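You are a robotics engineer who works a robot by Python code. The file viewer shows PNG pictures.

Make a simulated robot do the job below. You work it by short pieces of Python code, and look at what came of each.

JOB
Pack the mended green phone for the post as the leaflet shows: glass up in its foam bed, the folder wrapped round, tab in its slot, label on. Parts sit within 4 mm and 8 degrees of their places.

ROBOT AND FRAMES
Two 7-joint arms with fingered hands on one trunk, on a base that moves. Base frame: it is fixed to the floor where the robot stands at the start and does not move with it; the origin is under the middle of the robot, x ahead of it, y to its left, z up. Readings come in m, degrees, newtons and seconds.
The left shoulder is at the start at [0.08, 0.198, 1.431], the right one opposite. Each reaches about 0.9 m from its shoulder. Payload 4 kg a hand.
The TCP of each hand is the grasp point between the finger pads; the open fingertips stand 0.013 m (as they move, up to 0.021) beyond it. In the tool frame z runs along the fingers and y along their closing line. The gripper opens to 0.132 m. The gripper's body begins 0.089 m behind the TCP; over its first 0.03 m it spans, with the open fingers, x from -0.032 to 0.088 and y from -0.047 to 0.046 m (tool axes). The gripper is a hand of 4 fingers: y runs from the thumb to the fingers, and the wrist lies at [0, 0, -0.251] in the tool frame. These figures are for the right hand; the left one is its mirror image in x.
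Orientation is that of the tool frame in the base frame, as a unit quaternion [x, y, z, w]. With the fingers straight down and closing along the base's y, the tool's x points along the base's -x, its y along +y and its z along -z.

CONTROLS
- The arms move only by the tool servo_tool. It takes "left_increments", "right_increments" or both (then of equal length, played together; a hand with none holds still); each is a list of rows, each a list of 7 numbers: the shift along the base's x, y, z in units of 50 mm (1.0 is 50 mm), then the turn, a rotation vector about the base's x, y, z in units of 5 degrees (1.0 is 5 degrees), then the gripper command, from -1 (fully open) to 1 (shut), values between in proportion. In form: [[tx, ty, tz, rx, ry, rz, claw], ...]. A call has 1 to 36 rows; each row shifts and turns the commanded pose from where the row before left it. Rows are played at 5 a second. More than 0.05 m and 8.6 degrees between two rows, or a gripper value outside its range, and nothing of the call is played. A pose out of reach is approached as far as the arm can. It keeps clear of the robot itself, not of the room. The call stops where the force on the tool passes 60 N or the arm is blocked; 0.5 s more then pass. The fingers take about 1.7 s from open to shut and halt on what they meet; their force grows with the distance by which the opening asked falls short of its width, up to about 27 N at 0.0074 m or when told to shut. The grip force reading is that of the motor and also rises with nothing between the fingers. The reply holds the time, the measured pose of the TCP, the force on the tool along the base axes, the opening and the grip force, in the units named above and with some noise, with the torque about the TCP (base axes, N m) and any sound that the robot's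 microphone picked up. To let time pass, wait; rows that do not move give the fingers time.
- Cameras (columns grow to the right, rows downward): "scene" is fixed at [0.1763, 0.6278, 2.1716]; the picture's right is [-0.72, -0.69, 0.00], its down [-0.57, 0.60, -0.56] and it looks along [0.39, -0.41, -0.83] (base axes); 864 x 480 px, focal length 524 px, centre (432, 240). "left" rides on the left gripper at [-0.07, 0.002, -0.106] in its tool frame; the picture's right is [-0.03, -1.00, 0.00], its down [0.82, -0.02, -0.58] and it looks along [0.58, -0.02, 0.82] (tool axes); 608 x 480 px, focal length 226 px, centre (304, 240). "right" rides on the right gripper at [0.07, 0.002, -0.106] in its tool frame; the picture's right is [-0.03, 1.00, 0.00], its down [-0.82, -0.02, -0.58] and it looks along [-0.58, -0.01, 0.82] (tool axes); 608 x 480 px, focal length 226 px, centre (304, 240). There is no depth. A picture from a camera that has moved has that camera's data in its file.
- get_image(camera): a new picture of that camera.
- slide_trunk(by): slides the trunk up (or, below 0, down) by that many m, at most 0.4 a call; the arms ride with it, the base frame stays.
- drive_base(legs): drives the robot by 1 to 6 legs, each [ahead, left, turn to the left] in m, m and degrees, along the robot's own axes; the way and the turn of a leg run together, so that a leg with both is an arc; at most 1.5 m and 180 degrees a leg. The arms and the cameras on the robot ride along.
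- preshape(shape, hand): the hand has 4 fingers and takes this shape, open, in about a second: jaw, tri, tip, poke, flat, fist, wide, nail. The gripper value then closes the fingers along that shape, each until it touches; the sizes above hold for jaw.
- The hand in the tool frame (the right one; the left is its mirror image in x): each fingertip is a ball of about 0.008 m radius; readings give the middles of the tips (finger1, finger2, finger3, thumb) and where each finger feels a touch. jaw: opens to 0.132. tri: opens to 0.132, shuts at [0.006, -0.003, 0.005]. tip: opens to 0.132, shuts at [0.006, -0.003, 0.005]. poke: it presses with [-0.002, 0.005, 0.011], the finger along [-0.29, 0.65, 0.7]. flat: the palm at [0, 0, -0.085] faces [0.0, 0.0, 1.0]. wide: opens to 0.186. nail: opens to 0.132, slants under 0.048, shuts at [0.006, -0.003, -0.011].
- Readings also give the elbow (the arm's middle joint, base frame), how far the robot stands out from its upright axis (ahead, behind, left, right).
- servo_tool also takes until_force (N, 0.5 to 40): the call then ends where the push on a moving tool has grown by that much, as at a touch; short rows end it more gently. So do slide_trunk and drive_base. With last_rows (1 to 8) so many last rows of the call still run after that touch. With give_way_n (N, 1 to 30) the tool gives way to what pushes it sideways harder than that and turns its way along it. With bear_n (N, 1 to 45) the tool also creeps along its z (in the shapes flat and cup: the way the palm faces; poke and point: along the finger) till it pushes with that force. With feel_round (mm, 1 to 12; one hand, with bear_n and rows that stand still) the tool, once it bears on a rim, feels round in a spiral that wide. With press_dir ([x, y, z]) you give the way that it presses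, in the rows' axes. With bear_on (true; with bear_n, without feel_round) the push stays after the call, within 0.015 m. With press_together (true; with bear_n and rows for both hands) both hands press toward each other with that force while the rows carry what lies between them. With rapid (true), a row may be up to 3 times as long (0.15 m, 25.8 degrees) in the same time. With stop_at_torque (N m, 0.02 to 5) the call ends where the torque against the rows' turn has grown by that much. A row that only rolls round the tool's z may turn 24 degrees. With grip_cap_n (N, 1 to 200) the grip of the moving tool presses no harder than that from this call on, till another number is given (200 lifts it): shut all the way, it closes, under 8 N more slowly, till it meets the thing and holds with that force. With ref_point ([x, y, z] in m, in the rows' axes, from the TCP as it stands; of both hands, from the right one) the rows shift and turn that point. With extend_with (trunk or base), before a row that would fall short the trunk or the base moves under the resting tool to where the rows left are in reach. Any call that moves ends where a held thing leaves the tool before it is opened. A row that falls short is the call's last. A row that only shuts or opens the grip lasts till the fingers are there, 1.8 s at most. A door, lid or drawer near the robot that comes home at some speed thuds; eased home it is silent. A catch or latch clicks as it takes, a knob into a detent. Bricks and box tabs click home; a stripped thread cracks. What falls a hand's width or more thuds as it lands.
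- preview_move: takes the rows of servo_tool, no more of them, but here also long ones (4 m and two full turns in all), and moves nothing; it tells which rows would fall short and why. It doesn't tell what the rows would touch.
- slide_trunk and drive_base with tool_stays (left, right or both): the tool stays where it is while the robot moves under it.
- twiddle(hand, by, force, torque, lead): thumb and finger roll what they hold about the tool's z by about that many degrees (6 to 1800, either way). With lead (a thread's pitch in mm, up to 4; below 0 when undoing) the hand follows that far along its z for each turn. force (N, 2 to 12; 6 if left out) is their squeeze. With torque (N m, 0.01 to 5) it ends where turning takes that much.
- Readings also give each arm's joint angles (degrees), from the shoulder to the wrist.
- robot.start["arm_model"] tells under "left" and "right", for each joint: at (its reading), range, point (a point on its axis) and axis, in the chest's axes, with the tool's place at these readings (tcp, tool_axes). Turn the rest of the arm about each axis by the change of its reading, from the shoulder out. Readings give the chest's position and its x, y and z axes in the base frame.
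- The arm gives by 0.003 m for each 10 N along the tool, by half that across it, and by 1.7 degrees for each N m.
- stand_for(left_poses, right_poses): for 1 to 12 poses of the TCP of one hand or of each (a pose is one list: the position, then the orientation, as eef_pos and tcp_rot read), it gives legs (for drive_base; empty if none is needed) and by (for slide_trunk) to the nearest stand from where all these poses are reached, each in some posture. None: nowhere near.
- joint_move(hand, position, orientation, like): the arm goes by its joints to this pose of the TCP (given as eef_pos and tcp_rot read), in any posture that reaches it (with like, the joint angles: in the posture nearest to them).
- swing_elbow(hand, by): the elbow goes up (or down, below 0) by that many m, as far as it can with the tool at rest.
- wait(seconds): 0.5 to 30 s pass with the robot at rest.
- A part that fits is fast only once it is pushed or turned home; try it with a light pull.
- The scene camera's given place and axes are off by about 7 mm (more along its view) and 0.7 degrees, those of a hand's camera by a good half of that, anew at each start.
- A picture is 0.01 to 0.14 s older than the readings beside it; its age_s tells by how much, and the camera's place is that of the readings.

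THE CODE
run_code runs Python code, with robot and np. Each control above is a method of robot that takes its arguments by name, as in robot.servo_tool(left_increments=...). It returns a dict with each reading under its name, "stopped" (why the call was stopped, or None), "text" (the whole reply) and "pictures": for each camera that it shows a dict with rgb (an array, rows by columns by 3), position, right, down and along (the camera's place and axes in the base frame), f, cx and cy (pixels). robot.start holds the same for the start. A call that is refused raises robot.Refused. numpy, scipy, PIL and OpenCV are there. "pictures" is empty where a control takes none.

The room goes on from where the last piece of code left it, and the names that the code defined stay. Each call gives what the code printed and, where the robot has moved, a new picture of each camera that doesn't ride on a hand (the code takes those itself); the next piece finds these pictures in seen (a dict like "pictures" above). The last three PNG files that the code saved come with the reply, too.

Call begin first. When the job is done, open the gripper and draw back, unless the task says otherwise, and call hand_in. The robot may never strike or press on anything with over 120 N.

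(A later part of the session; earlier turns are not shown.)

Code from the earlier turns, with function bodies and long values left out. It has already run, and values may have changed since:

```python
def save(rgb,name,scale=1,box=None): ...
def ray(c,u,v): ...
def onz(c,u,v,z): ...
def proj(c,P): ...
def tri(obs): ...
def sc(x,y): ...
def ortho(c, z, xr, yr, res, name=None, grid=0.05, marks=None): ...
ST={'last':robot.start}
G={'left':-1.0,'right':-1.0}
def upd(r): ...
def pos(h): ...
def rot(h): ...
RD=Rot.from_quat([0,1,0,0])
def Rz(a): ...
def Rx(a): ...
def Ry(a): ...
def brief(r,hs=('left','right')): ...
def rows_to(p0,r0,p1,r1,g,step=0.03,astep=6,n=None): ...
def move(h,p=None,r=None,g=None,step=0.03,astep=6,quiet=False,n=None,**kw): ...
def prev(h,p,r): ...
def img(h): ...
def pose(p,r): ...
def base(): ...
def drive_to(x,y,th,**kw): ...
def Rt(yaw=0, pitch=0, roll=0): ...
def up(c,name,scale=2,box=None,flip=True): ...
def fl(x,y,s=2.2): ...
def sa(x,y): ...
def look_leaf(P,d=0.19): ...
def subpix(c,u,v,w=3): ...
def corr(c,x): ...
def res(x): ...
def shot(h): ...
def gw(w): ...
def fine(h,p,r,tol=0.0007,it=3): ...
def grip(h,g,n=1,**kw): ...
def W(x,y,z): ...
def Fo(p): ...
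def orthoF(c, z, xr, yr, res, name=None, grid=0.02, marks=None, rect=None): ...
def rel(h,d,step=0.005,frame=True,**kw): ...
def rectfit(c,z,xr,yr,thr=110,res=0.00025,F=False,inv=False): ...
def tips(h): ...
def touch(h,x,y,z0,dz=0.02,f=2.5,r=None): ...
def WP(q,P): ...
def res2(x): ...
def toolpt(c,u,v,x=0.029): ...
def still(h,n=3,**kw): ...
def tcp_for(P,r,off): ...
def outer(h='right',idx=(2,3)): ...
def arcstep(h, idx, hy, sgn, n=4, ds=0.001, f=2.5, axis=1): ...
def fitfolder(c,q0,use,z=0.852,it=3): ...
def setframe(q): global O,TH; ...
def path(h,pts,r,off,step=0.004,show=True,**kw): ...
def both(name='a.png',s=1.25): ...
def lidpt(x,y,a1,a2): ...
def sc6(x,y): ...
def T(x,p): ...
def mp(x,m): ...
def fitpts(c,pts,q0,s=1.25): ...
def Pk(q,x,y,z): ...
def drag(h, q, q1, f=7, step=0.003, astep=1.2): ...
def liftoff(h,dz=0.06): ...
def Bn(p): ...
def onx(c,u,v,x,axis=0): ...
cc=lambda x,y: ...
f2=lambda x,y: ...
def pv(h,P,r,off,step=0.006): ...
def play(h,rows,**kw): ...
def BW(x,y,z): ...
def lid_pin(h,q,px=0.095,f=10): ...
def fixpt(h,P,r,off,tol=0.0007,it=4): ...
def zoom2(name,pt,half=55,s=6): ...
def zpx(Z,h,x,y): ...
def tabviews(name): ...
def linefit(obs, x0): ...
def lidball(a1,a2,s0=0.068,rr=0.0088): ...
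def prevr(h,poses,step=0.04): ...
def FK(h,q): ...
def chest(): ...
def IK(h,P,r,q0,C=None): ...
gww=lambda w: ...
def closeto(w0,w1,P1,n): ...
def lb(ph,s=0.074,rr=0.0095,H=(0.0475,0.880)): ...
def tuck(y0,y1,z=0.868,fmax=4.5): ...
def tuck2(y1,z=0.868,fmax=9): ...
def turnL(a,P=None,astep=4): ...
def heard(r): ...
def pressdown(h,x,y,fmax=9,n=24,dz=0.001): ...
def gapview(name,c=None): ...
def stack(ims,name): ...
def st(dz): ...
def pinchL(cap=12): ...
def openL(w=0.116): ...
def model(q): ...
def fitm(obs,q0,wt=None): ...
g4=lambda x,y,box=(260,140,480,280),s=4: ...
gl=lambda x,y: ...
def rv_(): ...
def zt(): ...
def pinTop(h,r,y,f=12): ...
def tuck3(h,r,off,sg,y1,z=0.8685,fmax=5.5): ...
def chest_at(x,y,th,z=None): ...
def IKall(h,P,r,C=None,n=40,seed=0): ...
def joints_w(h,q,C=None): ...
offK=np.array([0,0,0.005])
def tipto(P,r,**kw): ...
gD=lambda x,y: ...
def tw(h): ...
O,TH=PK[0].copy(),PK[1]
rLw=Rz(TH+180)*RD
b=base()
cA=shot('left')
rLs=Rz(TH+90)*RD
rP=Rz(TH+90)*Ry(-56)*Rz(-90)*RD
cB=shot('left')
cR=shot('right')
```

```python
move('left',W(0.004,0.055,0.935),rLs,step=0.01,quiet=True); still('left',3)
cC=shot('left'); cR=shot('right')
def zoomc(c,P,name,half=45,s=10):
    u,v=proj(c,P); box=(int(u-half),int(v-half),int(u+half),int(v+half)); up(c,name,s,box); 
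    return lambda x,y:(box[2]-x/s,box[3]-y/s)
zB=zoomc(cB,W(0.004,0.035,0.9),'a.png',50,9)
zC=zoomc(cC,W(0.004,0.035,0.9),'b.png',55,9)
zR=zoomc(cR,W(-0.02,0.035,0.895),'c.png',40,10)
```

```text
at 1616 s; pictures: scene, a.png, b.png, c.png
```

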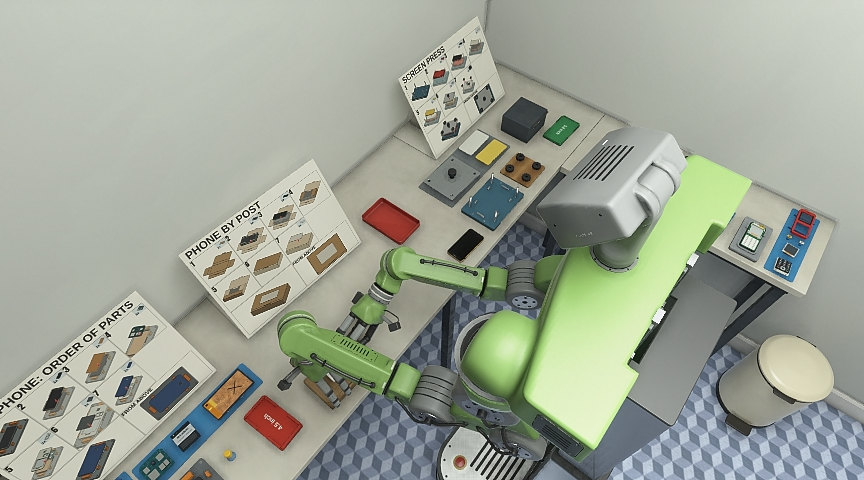

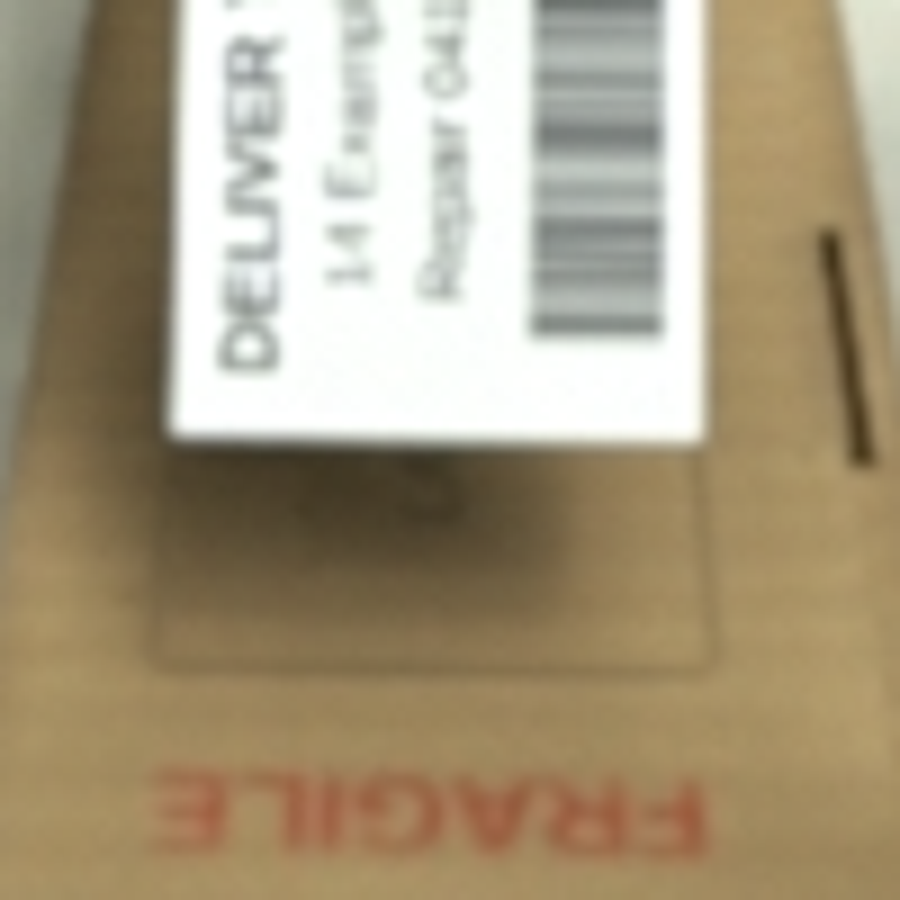

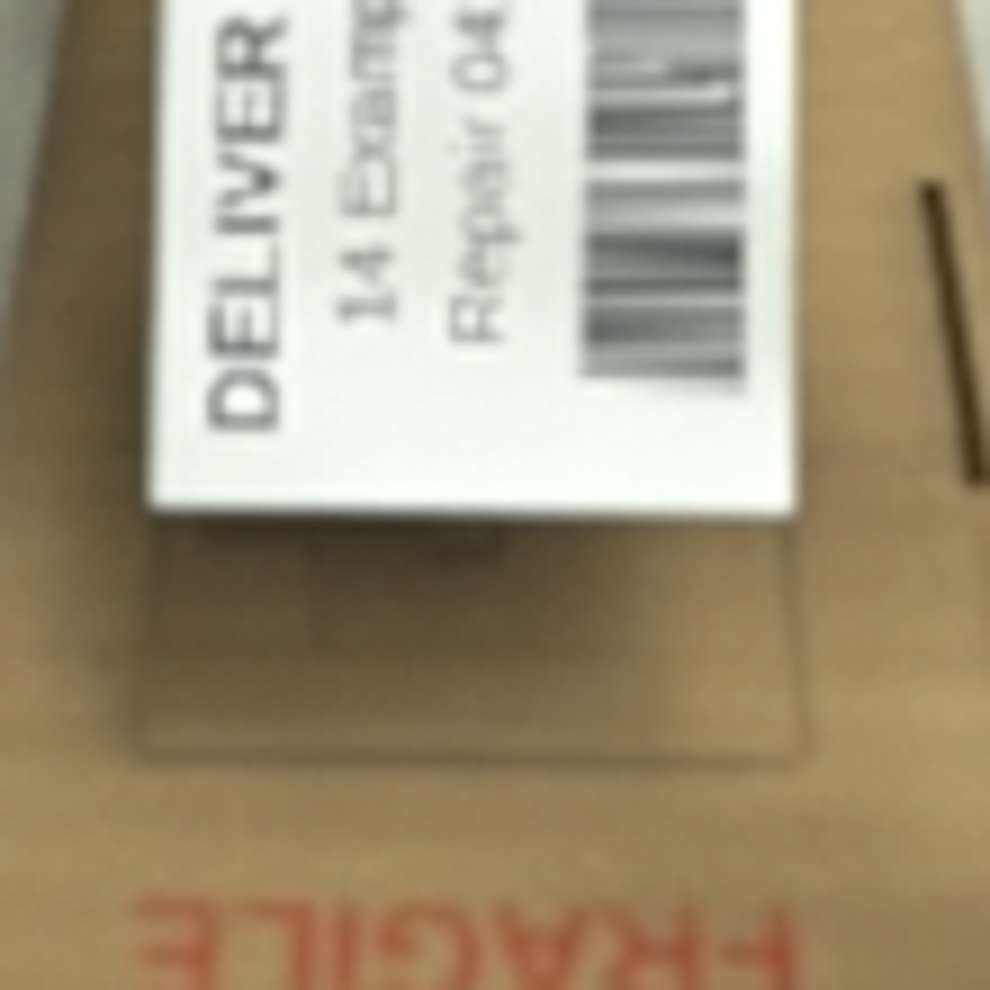

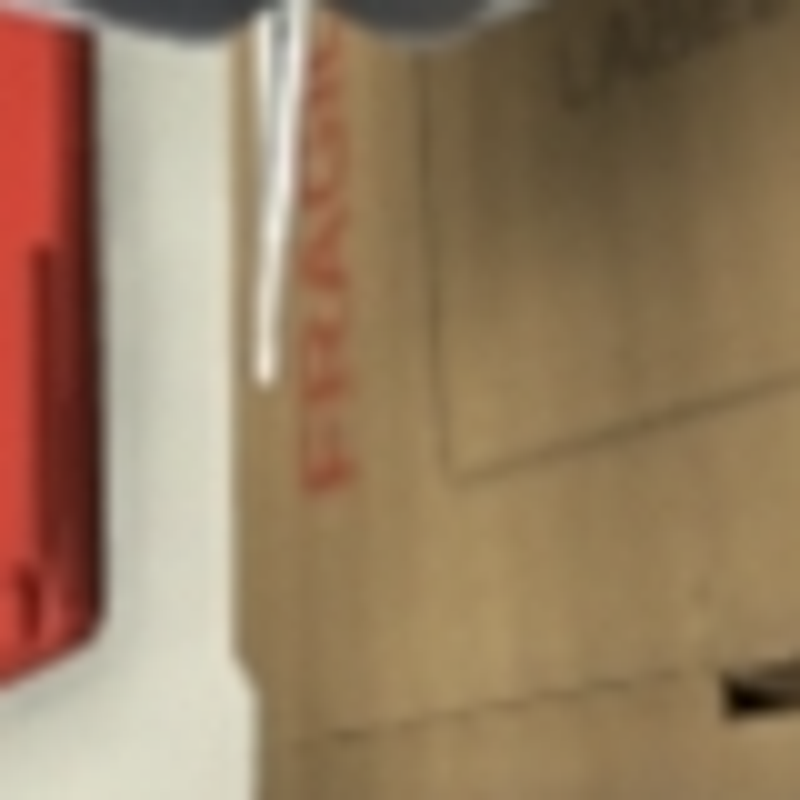

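```python
np.set_printoptions(precision=4,suppress=True)
A,e=tri([(cB,*zB(705,445)),(cC,*zC(797,518)),(cR,*zR(265,385))]); print('label near-side corner',Fo(A),e)
B,e=tri([(cB,*zB(167,438)),(cC,*zC(147,508))]); print('label far-side corner',Fo(B),e)
B2=onz(cC,*zC(147,508),A[2]); print(Fo(B2),Fo(onz(cC,*zC(797,518),A[2])))
F1,e=tri([(cB,*zB(712,672)),(cC,*zC(804,767)),(cR,*zR(450,483))]); print('frame corner',Fo(F1),e)
for c,z,pts in[(cB,zB,[(712,672),(152,665)]),(cC,zC,[(804,767),(137,756)]),(cR,zR,[(450,483)])]:
    print([Fo(onz(c,*z(*p),0.8795)) for p in pts])
print('tool frame',rot('right').inv().apply(A-pos('right')),rot('right').inv().apply(B2-pos('right')))
```

```text
label near-side corner [-0.0201  0.0393  0.9045] [0.5, 0.7, 0.9]
label far-side corner [0.0303 0.0417 0.9079] [0.2, 0.3]
[0.0312 0.0395 0.9045] [-0.0203  0.0398  0.9045]
frame corner [-0.0233  0.0487  0.8797] [0.8, 1.1, 0.4]
[array([-0.0236,  0.0476,  0.8795]), array([0.0339, 0.0474, 0.8795])]
[array([-0.0234,  0.0495,  0.8795]), array([0.0343, 0.0491, 0.8795])]
[array([-0.023 ,  0.0486,  0.8795])]
tool frame [0.0251 0.0055 0.0815] [-0.0262  0.0055  0.0816]
at 1616 s; pictures: none, as the robot has not moved
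```

```python
offE=np.array([-0.0005,0.0055,0.0815])
path('right',[(0.0052,0.0443,0.8845)],rP,offE,step=0.003)
fixpt('right',(0.0052,0.0443,0.8840),rP,offE); still('right',2)
print(Fo(pos('right')+rot('right').apply(offE)))
cC=shot('left'); cR=shot('right')
zC=zoomc(cC,W(0.004,0.035,0.885),'b.png',55,9)
zR=zoomc(cR,W(-0.02,0.04,0.885),'c.png',40,10)
```

```text
right pt [0.0043 0.0437 0.8873] F [0.5 1.2 0.2] [True, True, True, True] 
  > stops so far: 2
right fix [0.0048 0.0446 0.8843] [-0.8, 0.3, -0.2]
[0.0049 0.0448 0.8842]
at 1619 s; pictures: scene, b.png, c.png
```

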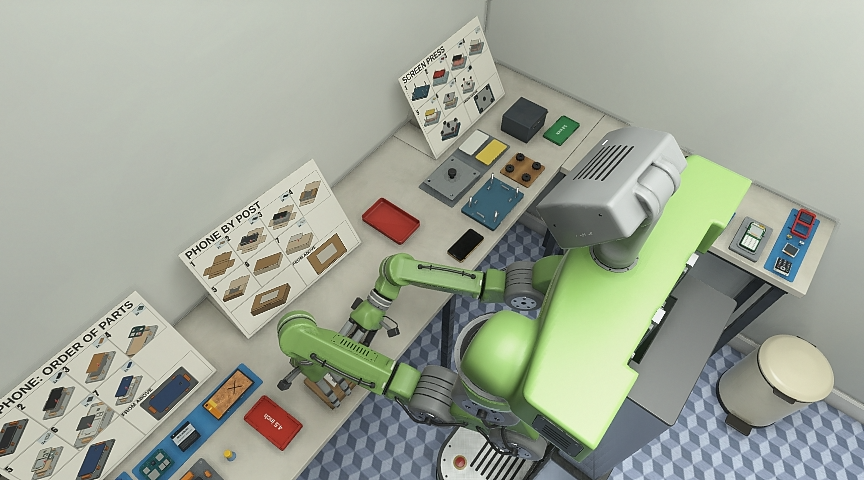

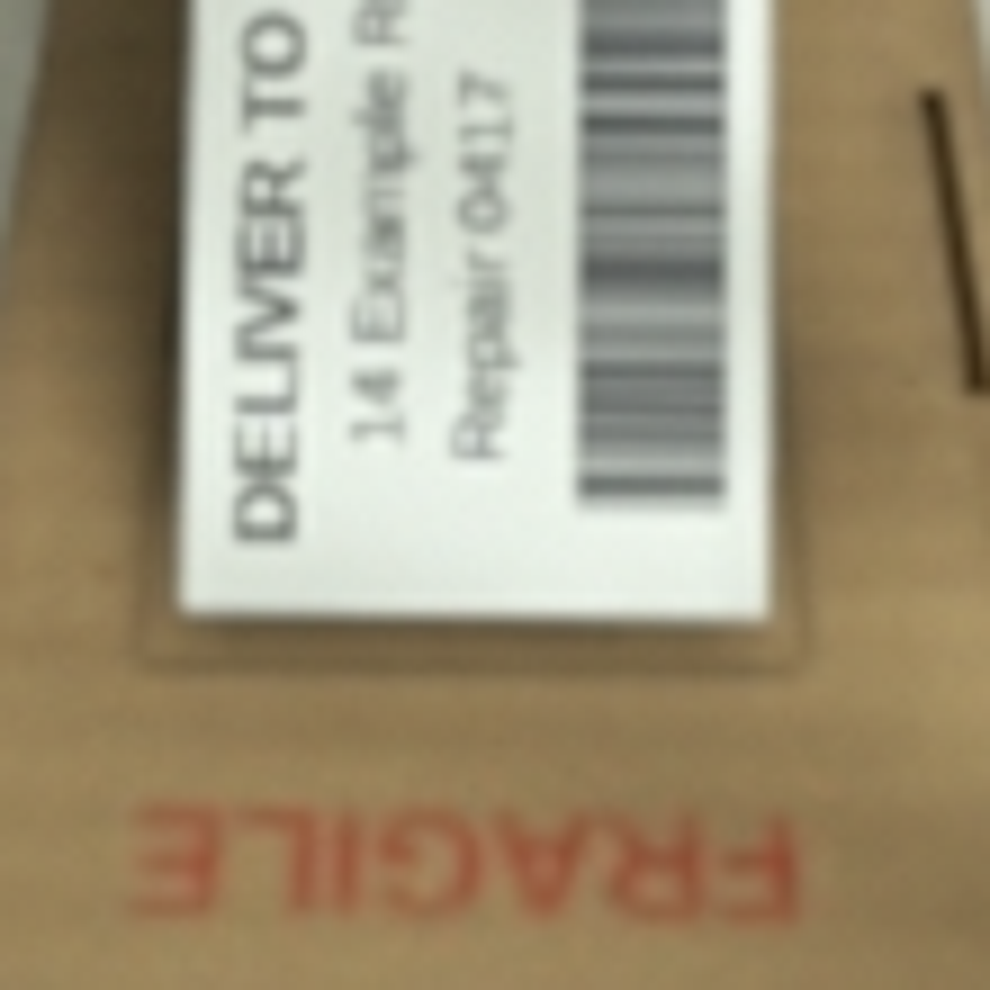

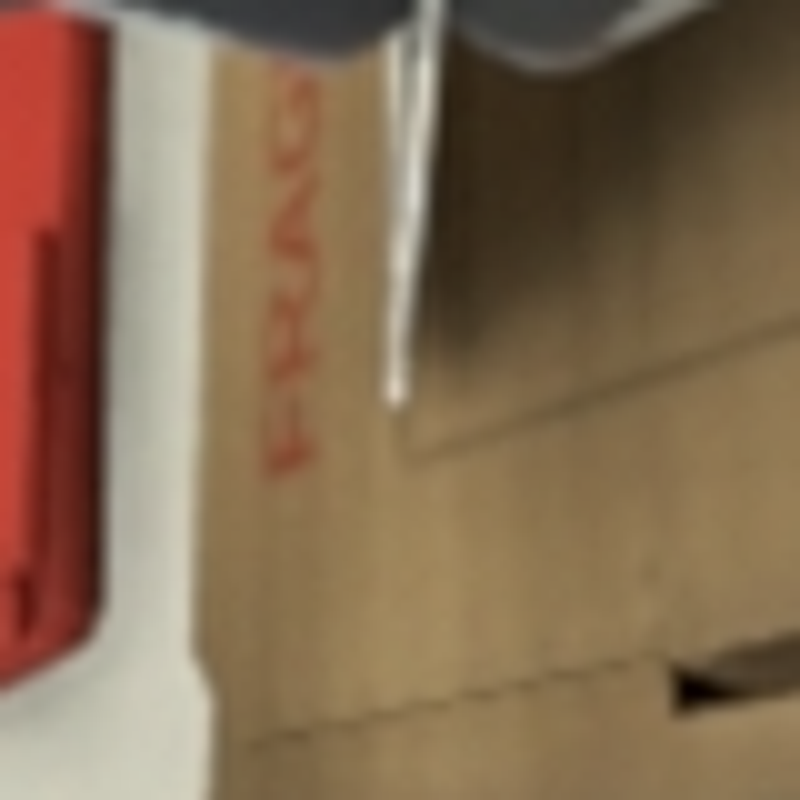

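```python
A,e=tri([(cC,*zC(771,624)),(cR,*zR(394,408))]); F1,e2=tri([(cC,*zC(803,671)),(cR,*zR(405,464))])
print(Fo(A),e,Fo(F1),e2)
for z in(A[2],):
    print([Fo(onz(cC,*zC(*p),z)) for p in[(771,624),(179,613)]],[Fo(onz(cC,*zC(*p),0.8795)) for p in[(803,671),(139,660)]])
print(Fo(pos('right')+rot('right').apply(offK)))
```

```text
[-0.0202  0.0455  0.8813] [0.7, 0.7] [-0.0233  0.0485  0.8783] [0.4, 0.4]
[array([-0.0207,  0.0456,  0.8813]), array([0.0308, 0.0452, 0.8813])] [array([-0.0234,  0.0491,  0.8795]), array([0.0341, 0.0488, 0.8795])]
[ 0.0044 -0.0217  0.9223]
at 1619 s; pictures: none, as the robot has not moved
```

```python
def Kp(th,L=0.0767,ye=0.0443,x=0.0047): return (x,ye-L*np.cos(np.radians(th)),0.8795+L*np.sin(np.radians(th)))
def look():
    global cC,cR,zC,zR
    cC=shot('left'); cR=shot('right')
    zC=zoomc(cC,W(0.004,0.035,0.885),'b.png',55,9)
    up(cR,'c.png',3,(100,60,380,300))
path('right',[Kp(31),Kp(28),Kp(25)],rP,offK,step=0.0015); fixpt('right',Kp(25),rP,offK); r=still('right',3); print(r['right_force'],heard(r),Kp(25))
look()
```

```text
right pt [ 0.0056 -0.0252  0.9116] F [ 0.4 -0.6  0.6] [True, True, True, True] 
  > stops so far: 2
right fix [ 0.0051 -0.0257  0.9119] [0.2, -0.6, 1.0]
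[-0.1, -0.1, 0.9] [] (0.0047, np.float64(-0.025213807265711048), np.float64(0.9119148206755116))
at 1623 s; pictures: scene, b.png, c.png
```

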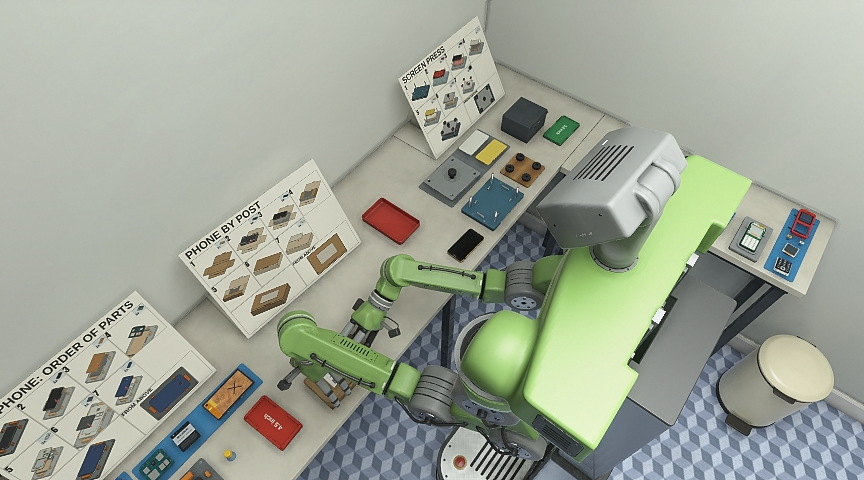

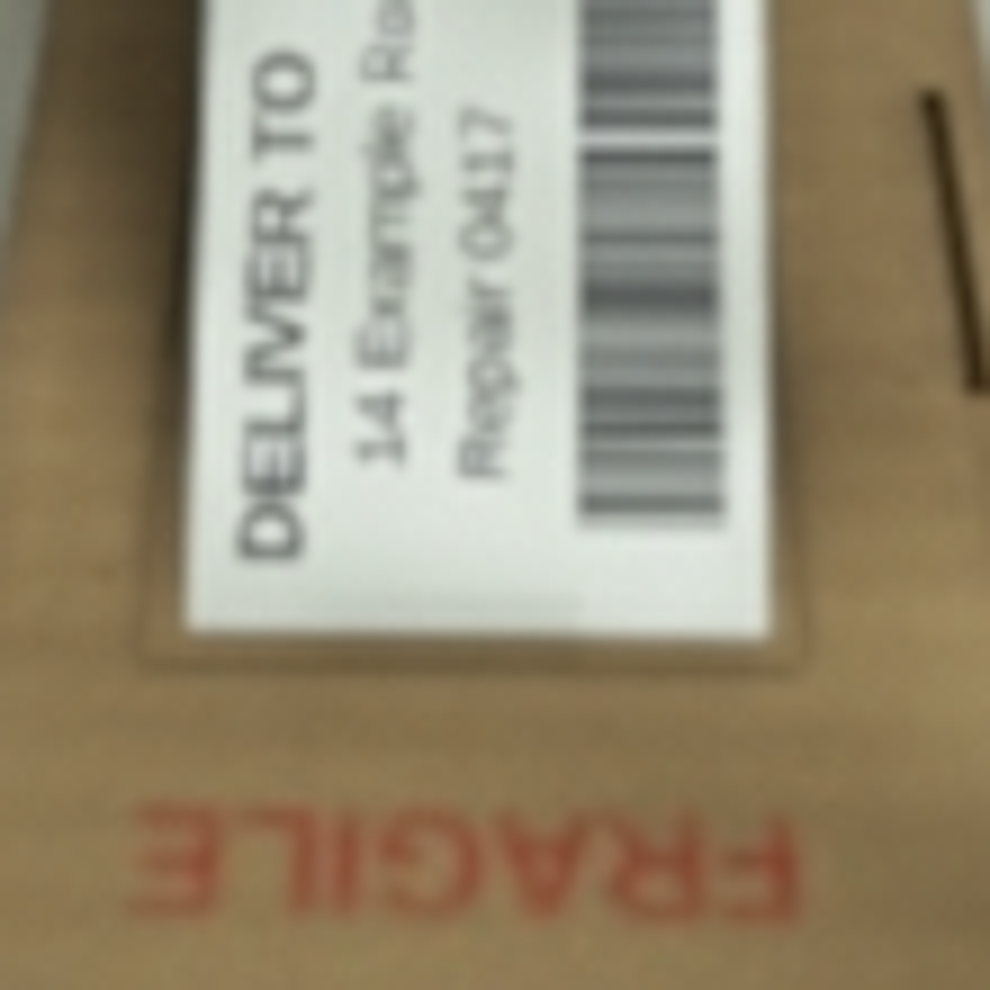

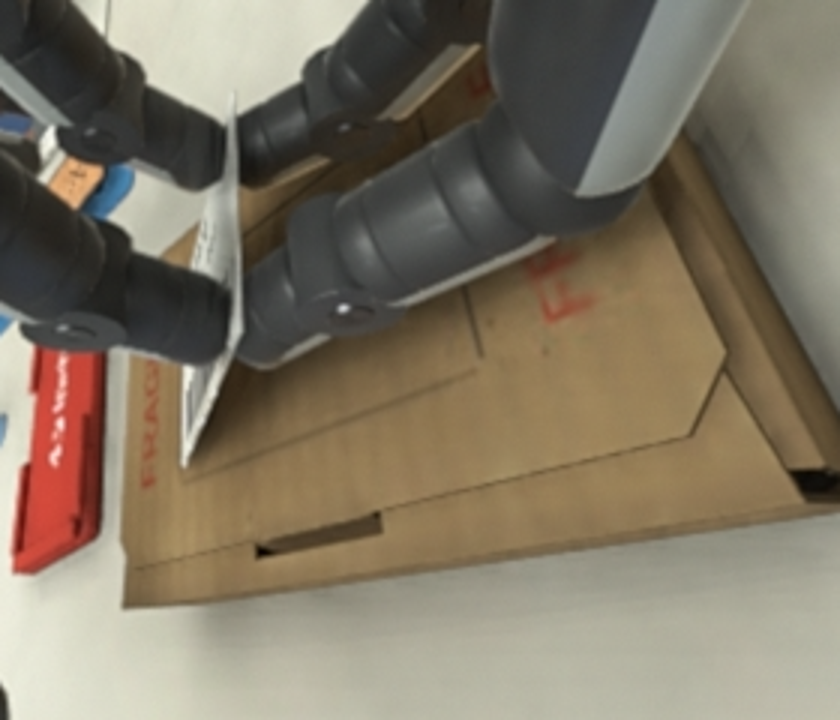

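```python
print([Fo(onz(cC,*zC(*p),0.8798)) for p in[(771,640),(185,630)]],[Fo(onz(cC,*zC(*p),0.8795)) for p in[(803,671),(139,661)]])
kw=dict(ye=0.0434,x=0.0052)
path('right',[Kp(22,**kw),Kp(19,**kw),Kp(17.5,**kw)],rP,offK,step=0.0015); fixpt('right',Kp(17.5,**kw),rP,offK); r=still('right',3); print(r['right_force'],heard(r),r.get('right_touch'),np.round(Kp(17.5,**kw),4))
look()
```

```text
[array([-0.0208,  0.0464,  0.8798]), array([0.0304, 0.046 , 0.8798])] [array([-0.0234,  0.0491,  0.8795]), array([0.0341, 0.0489, 0.8795])]
right pt [ 0.004  -0.0293  0.9029] F [-0.4  0.6  0. ] [True, True, True, True] 
  > stops so far: 2
right fix [ 0.0048 -0.03    0.9023] [-0.2, 0.7, 0.9]
[-0.4, 0.1, 0.7] [] [[0.0176, 0.0012, 0.0063], [-0.0182, 0.0018, 0.0062], [-0.0182, -0.0009, 0.0031], [0.0184, 0.0001, 0.0032]] [ 0.0052 -0.0298  0.9026]
at 1626 s; pictures: scene, b.png, c.png
```

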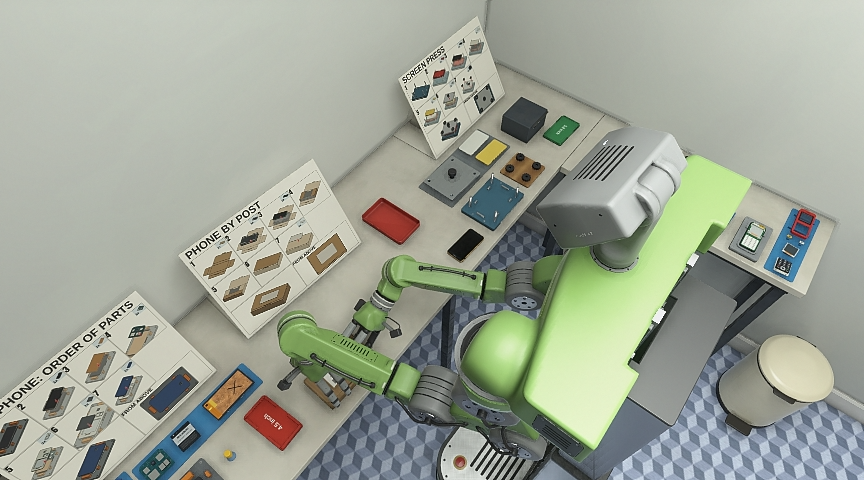

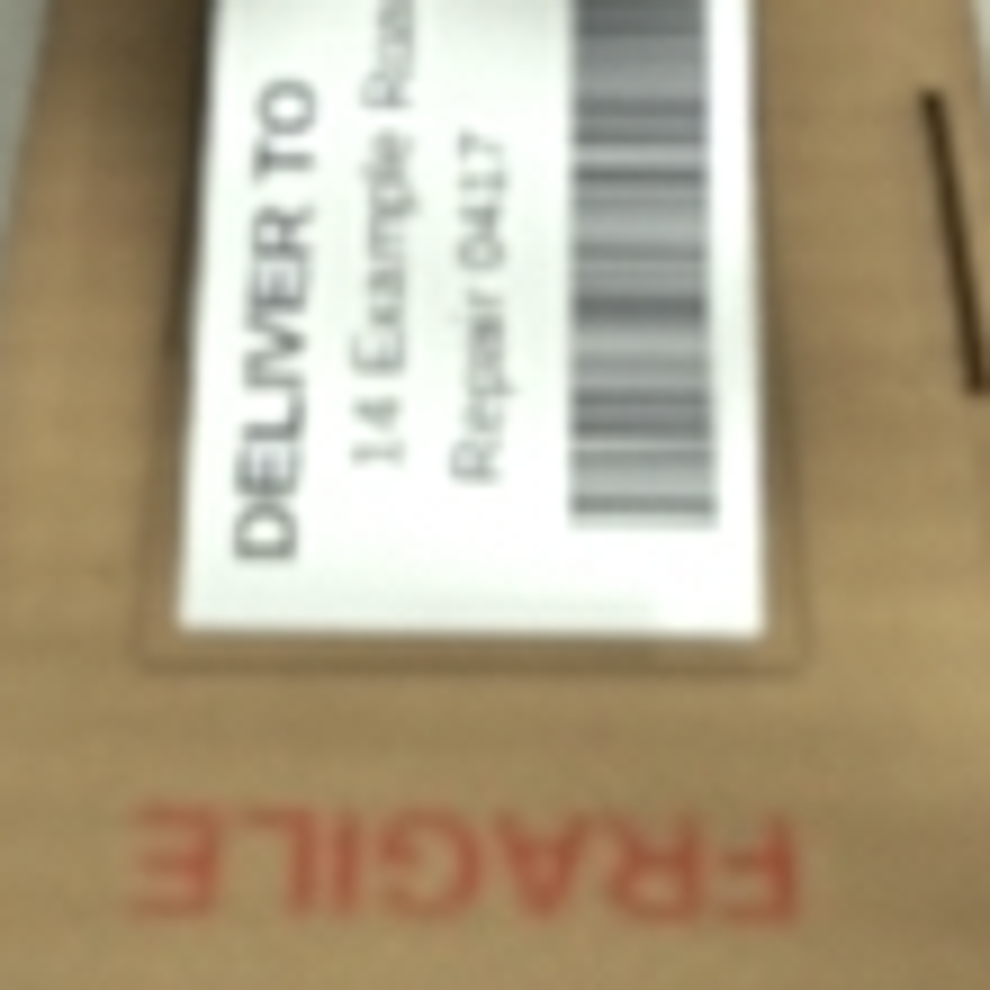

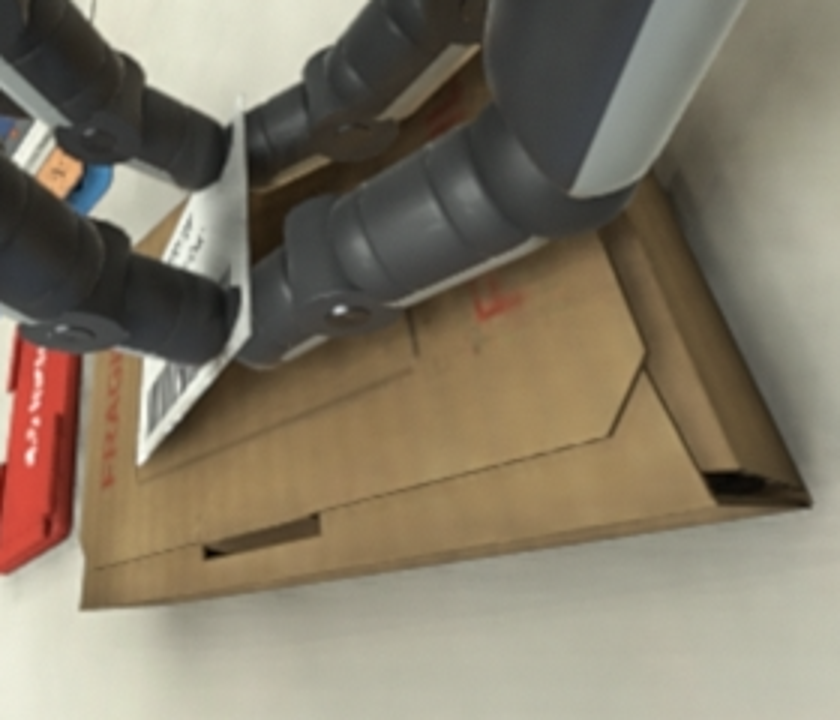

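```python
print([Fo(onz(cC,*zC(*p),0.8798)) for p in[(765,638),(179,628)]])
move('left',W(0.005,0.113,0.945),rLs,step=0.012,quiet=True)
move('left',W(0.005,0.113,0.945),rLw,astep=6,quiet=True); still('left',2)
move('left',W(0.005,0.113,0.905),rLw,step=0.006,quiet=True); still('left',2)
fine('left',W(0.005,0.113,0.902),rLw)
print(tips('left'))
cC=shot('left'); cR=shot('right'); up(cC,'b.png',2); up(cR,'c.png',3,(160,60,440,300))
```

```text
[array([-0.0203,  0.0461,  0.8798]), array([0.0309, 0.0457, 0.8798])]
left [0.674  0.5537 0.9011] rpy [   0.     0.1 -176.4] F [0.7, 0.4, -0.2] w 0.1316 gf 0.1
  > left joints allow a turn about the tool's z of: [200.0, -170.0]
  > stops so far: 2
[[-0.0113  0.0386  0.8961]
 [ 0.0247  0.0378  0.895 ]
 [ 0.0242  0.186   0.8956]
 [-0.0114  0.1869  0.8965]]
at 1636 s; pictures: scene, b.png, c.png
```

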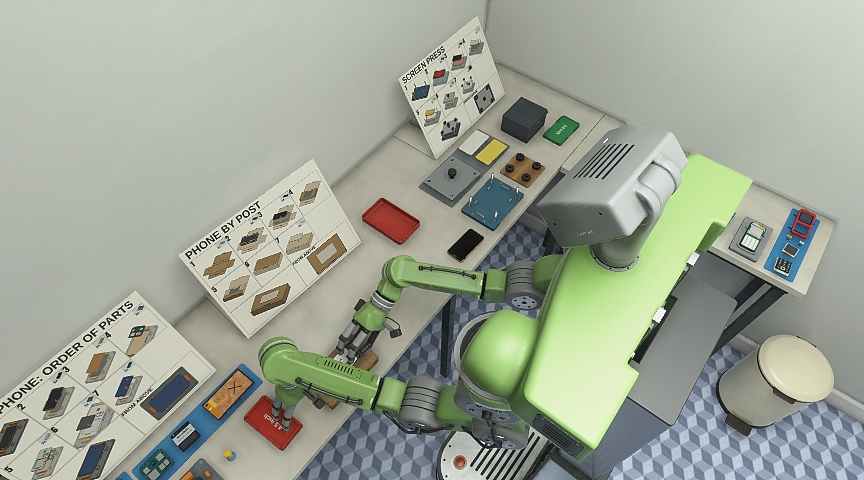

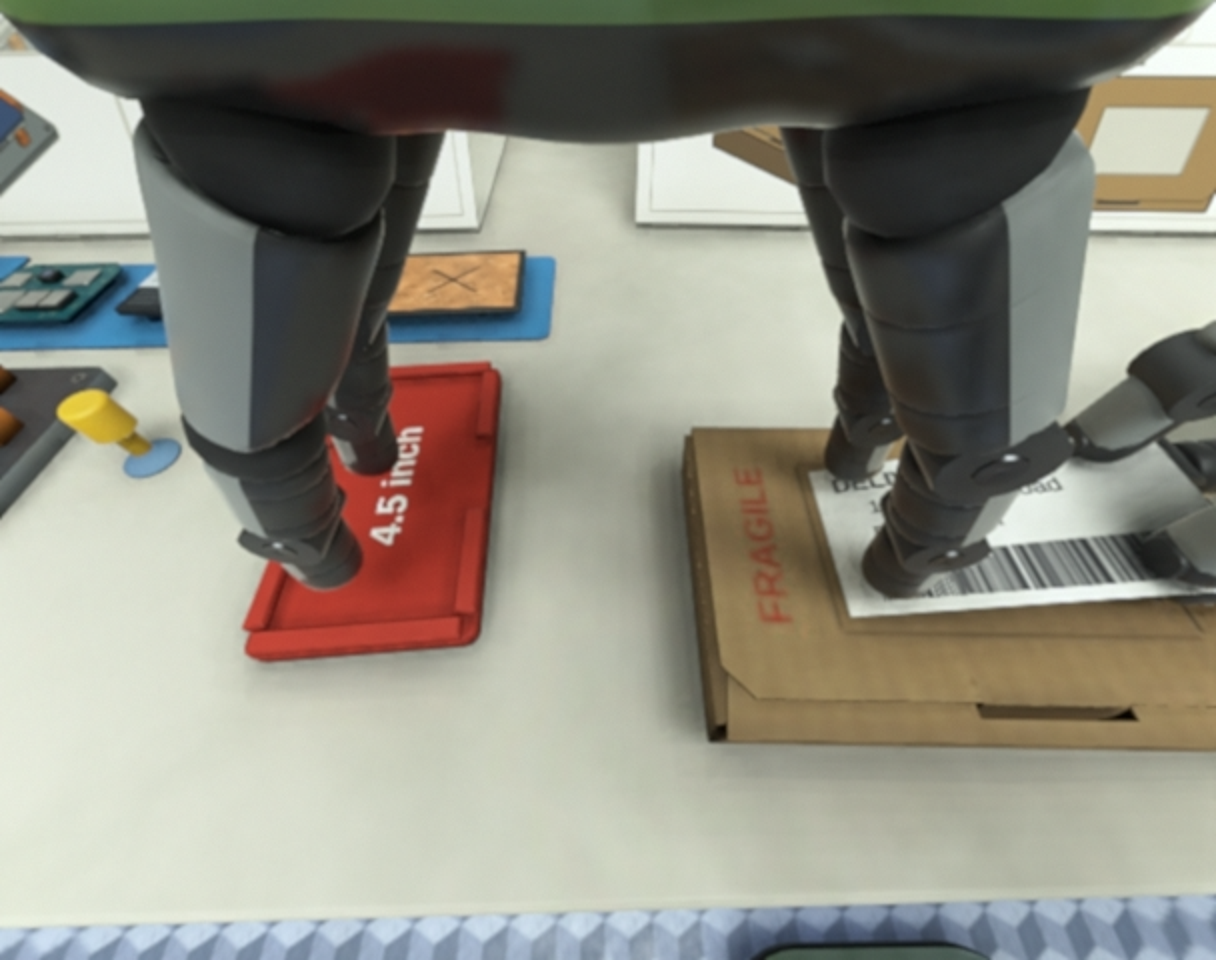

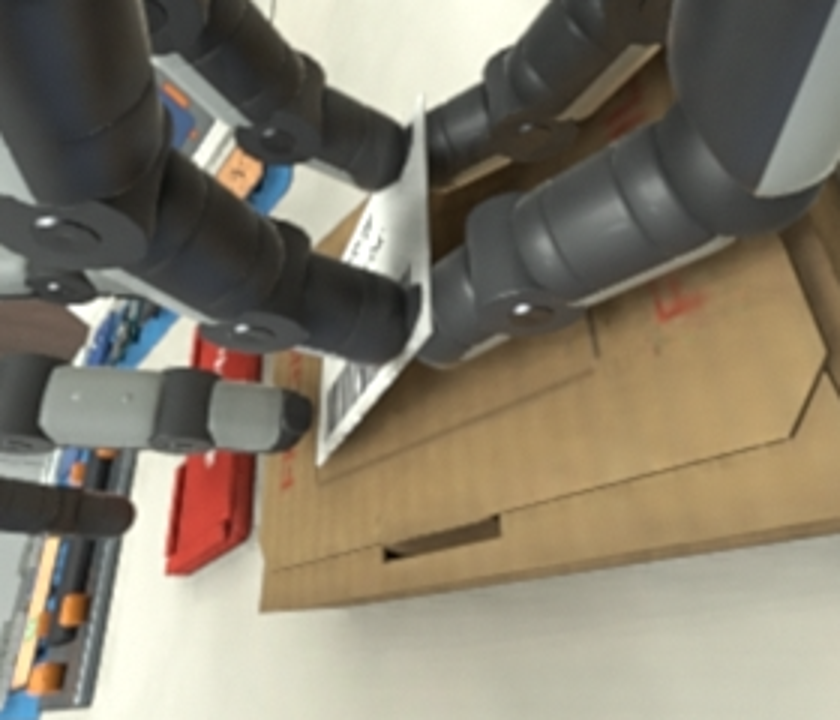

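```python
for i in range(14):
    P=Fo(pos('left')); d=Rz(TH).apply([(0.0052-P[0])*0.3,(0.113-P[1])*0.3,-0.0007])
    r=play('left',[list(d/0.05)+[0,0,0,G['left']]]+[[0]*6+[G['left']]]*2)
    F=Rz(-TH).apply(r['left_force']); print(Fo(pos('left')),F.round(1),r.get('left_touch'),heard(r))
    if F[2]>1.5: break
r=still('left',6,bear_n=3,bear_on=True); print(tips('left'),r['left_force'],r.get('left_touch'),r['right_force'],heard(r))
cC=shot('left'); cR=shot('right'); up(cC,'b.png',4,(0,90,290,300)); up(cR,'c.png',3,(160,60,440,300))
```

```text
[0.0065 0.1134 0.8991] [-0.5 -1.1  0.1] None []
[0.0052 0.1124 0.8979] [ 0.4 -0.6 -0.3] None []
[0.0054 0.1127 0.898 ] [ 0.5 -0.2 -0.8] None []
[0.0049 0.1126 0.8974] [ 0.1 -0.1 -0.6] None []
[0.0052 0.1131 0.8981] [0.4 0.4 0. ] None []
[0.0053 0.1131 0.8982] [0.3 0.1 0.5] None []
[0.0051 0.1139 0.8968] [0.7 0.4 0.1] None []
[0.0051 0.1138 0.8968] [-0.  -0.1 -0.3] None []
[0.0043 0.1114 0.8954] [-0.2 -0.1  0.3] [[-0.0231, 0.0817, 0.0114], None, None, None] []
[0.004  0.113  0.8946] [-0.6  1.5  2.1] [[-0.0198, 0.0807, 0.011], None, None, None] []
[[-0.0141  0.0397  0.8892]
 [ 0.0217  0.0394  0.8896]
 [ 0.0224  0.1868  0.8886]
 [-0.0132  0.1877  0.8894]] [-0.5, 0.9, 3.0] [[-0.0184, 0.0808, 0.0114], [0.018, 0.0798, 0.0122], None, None] [0.7, -0.6, 0.5] []
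at 1645 s; pictures: scene, b.png, c.png
```

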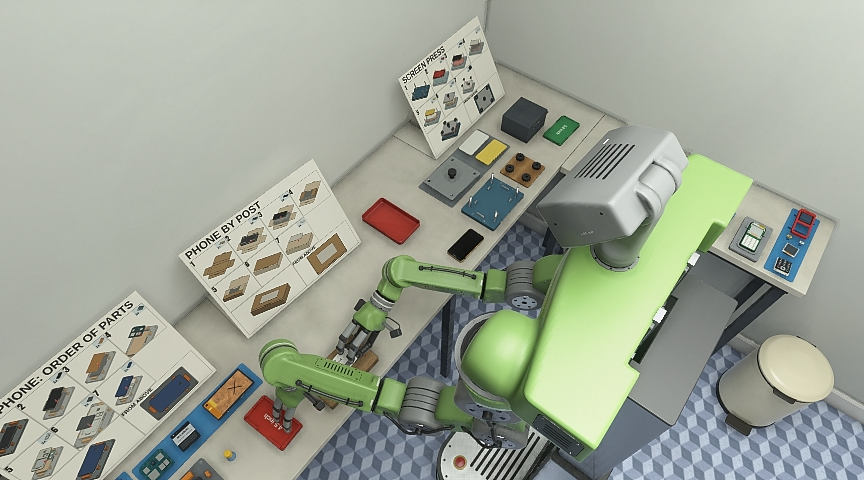

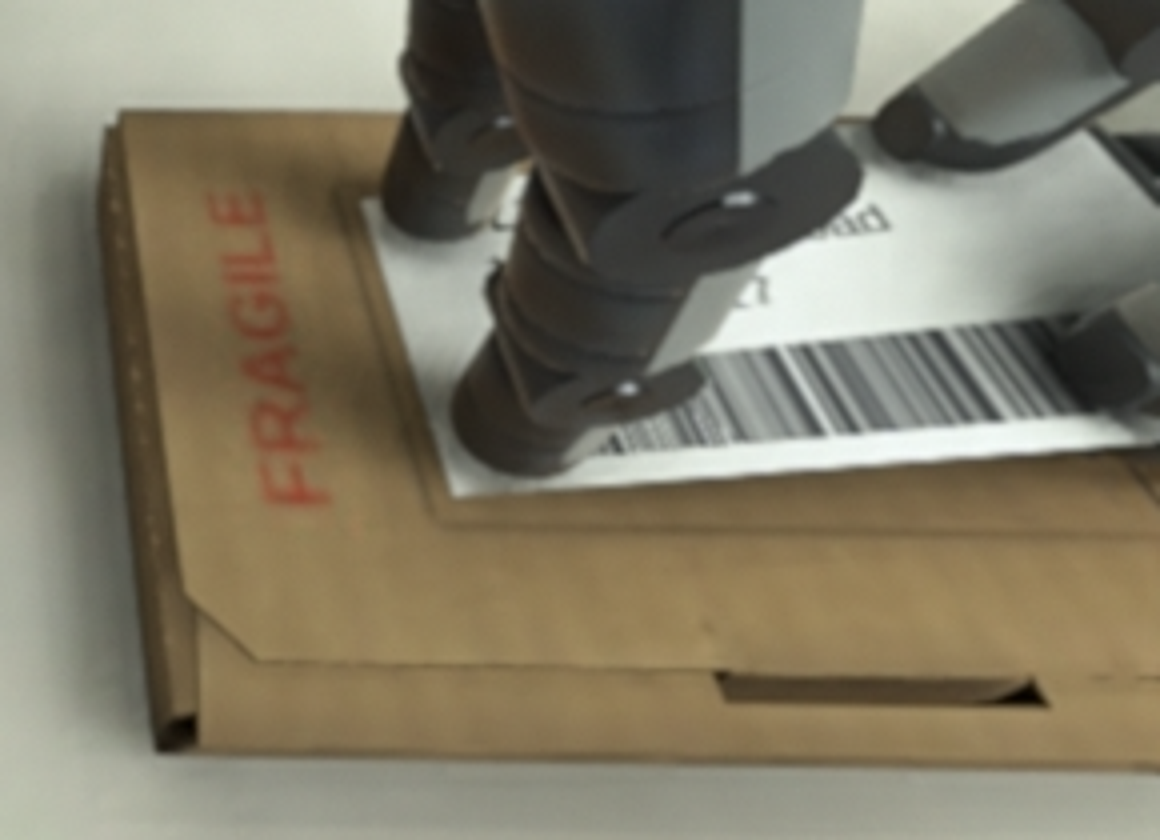

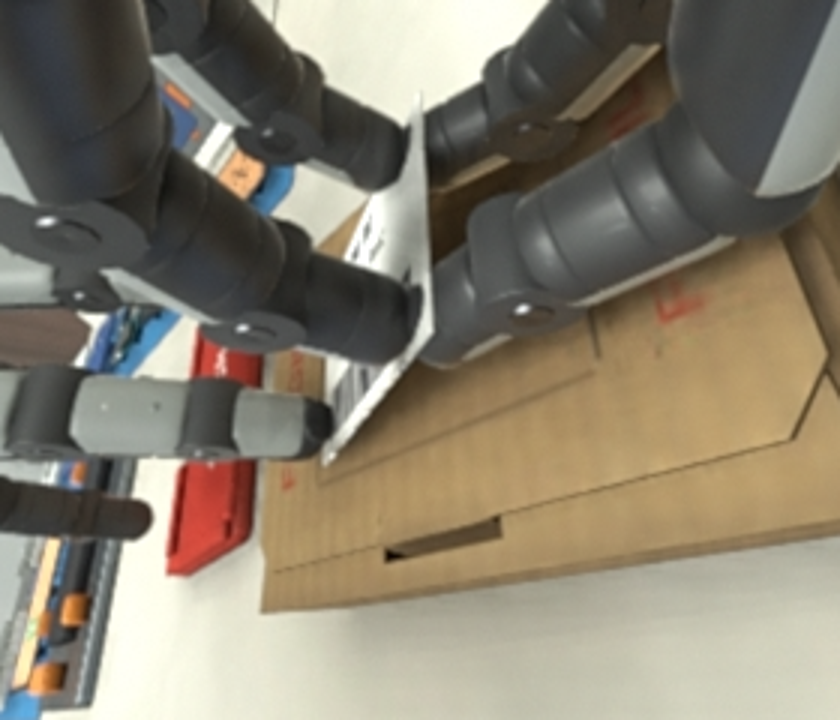

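```python
r=grip('right',gw(0.0055),n=3); print(r.get('right_touch'),r['left_force'],tips('right'))
c1=shot('left')
K=Fo(pos('right')+rot('right').apply(offK)); print(K)
path('right',[(0.005,K[1]-0.004,0.9028)],rP,offK,step=0.001); r=still('right',2); print(r['right_force'],r['left_force'],r.get('right_touch'),tips('left')[:2])
cC=shot('left'); cR=shot('right'); up(c1,'a.png',4,(0,90,290,300)); up(cC,'b.png',4,(0,90,290,300)); up(cR,'c.png',3,(160,60,440,300))
```

```text
right [0.6815 0.4077 0.9053] rpy [55.7  0.1  3.2] F [0.3, 0.6, -0.4] w 0.005 gf 0.1
  > right joints allow a turn about the tool's z of: [240.0, -120.0]
  > stops so far: 2
None [-0.4, 0.8, 1.8] [[-0.0127 -0.0257  0.9101]
 [ 0.0229 -0.0237  0.9106]
 [ 0.0225 -0.0352  0.8948]
 [-0.014  -0.0343  0.8943]]
[ 0.0052 -0.0297  0.9025]
right pt [ 0.0055 -0.0328  0.9021] F [ 0.2  0.4 -0.3] [] 
  > stops so far: 2
[0.9, 0.1, -0.7] [0.6, 0.5, 2.6] None [[-0.012   0.0399  0.8894]
 [ 0.0238  0.0396  0.8898]]
at 1648 s; pictures: scene, a.png, b.png, c.png
```

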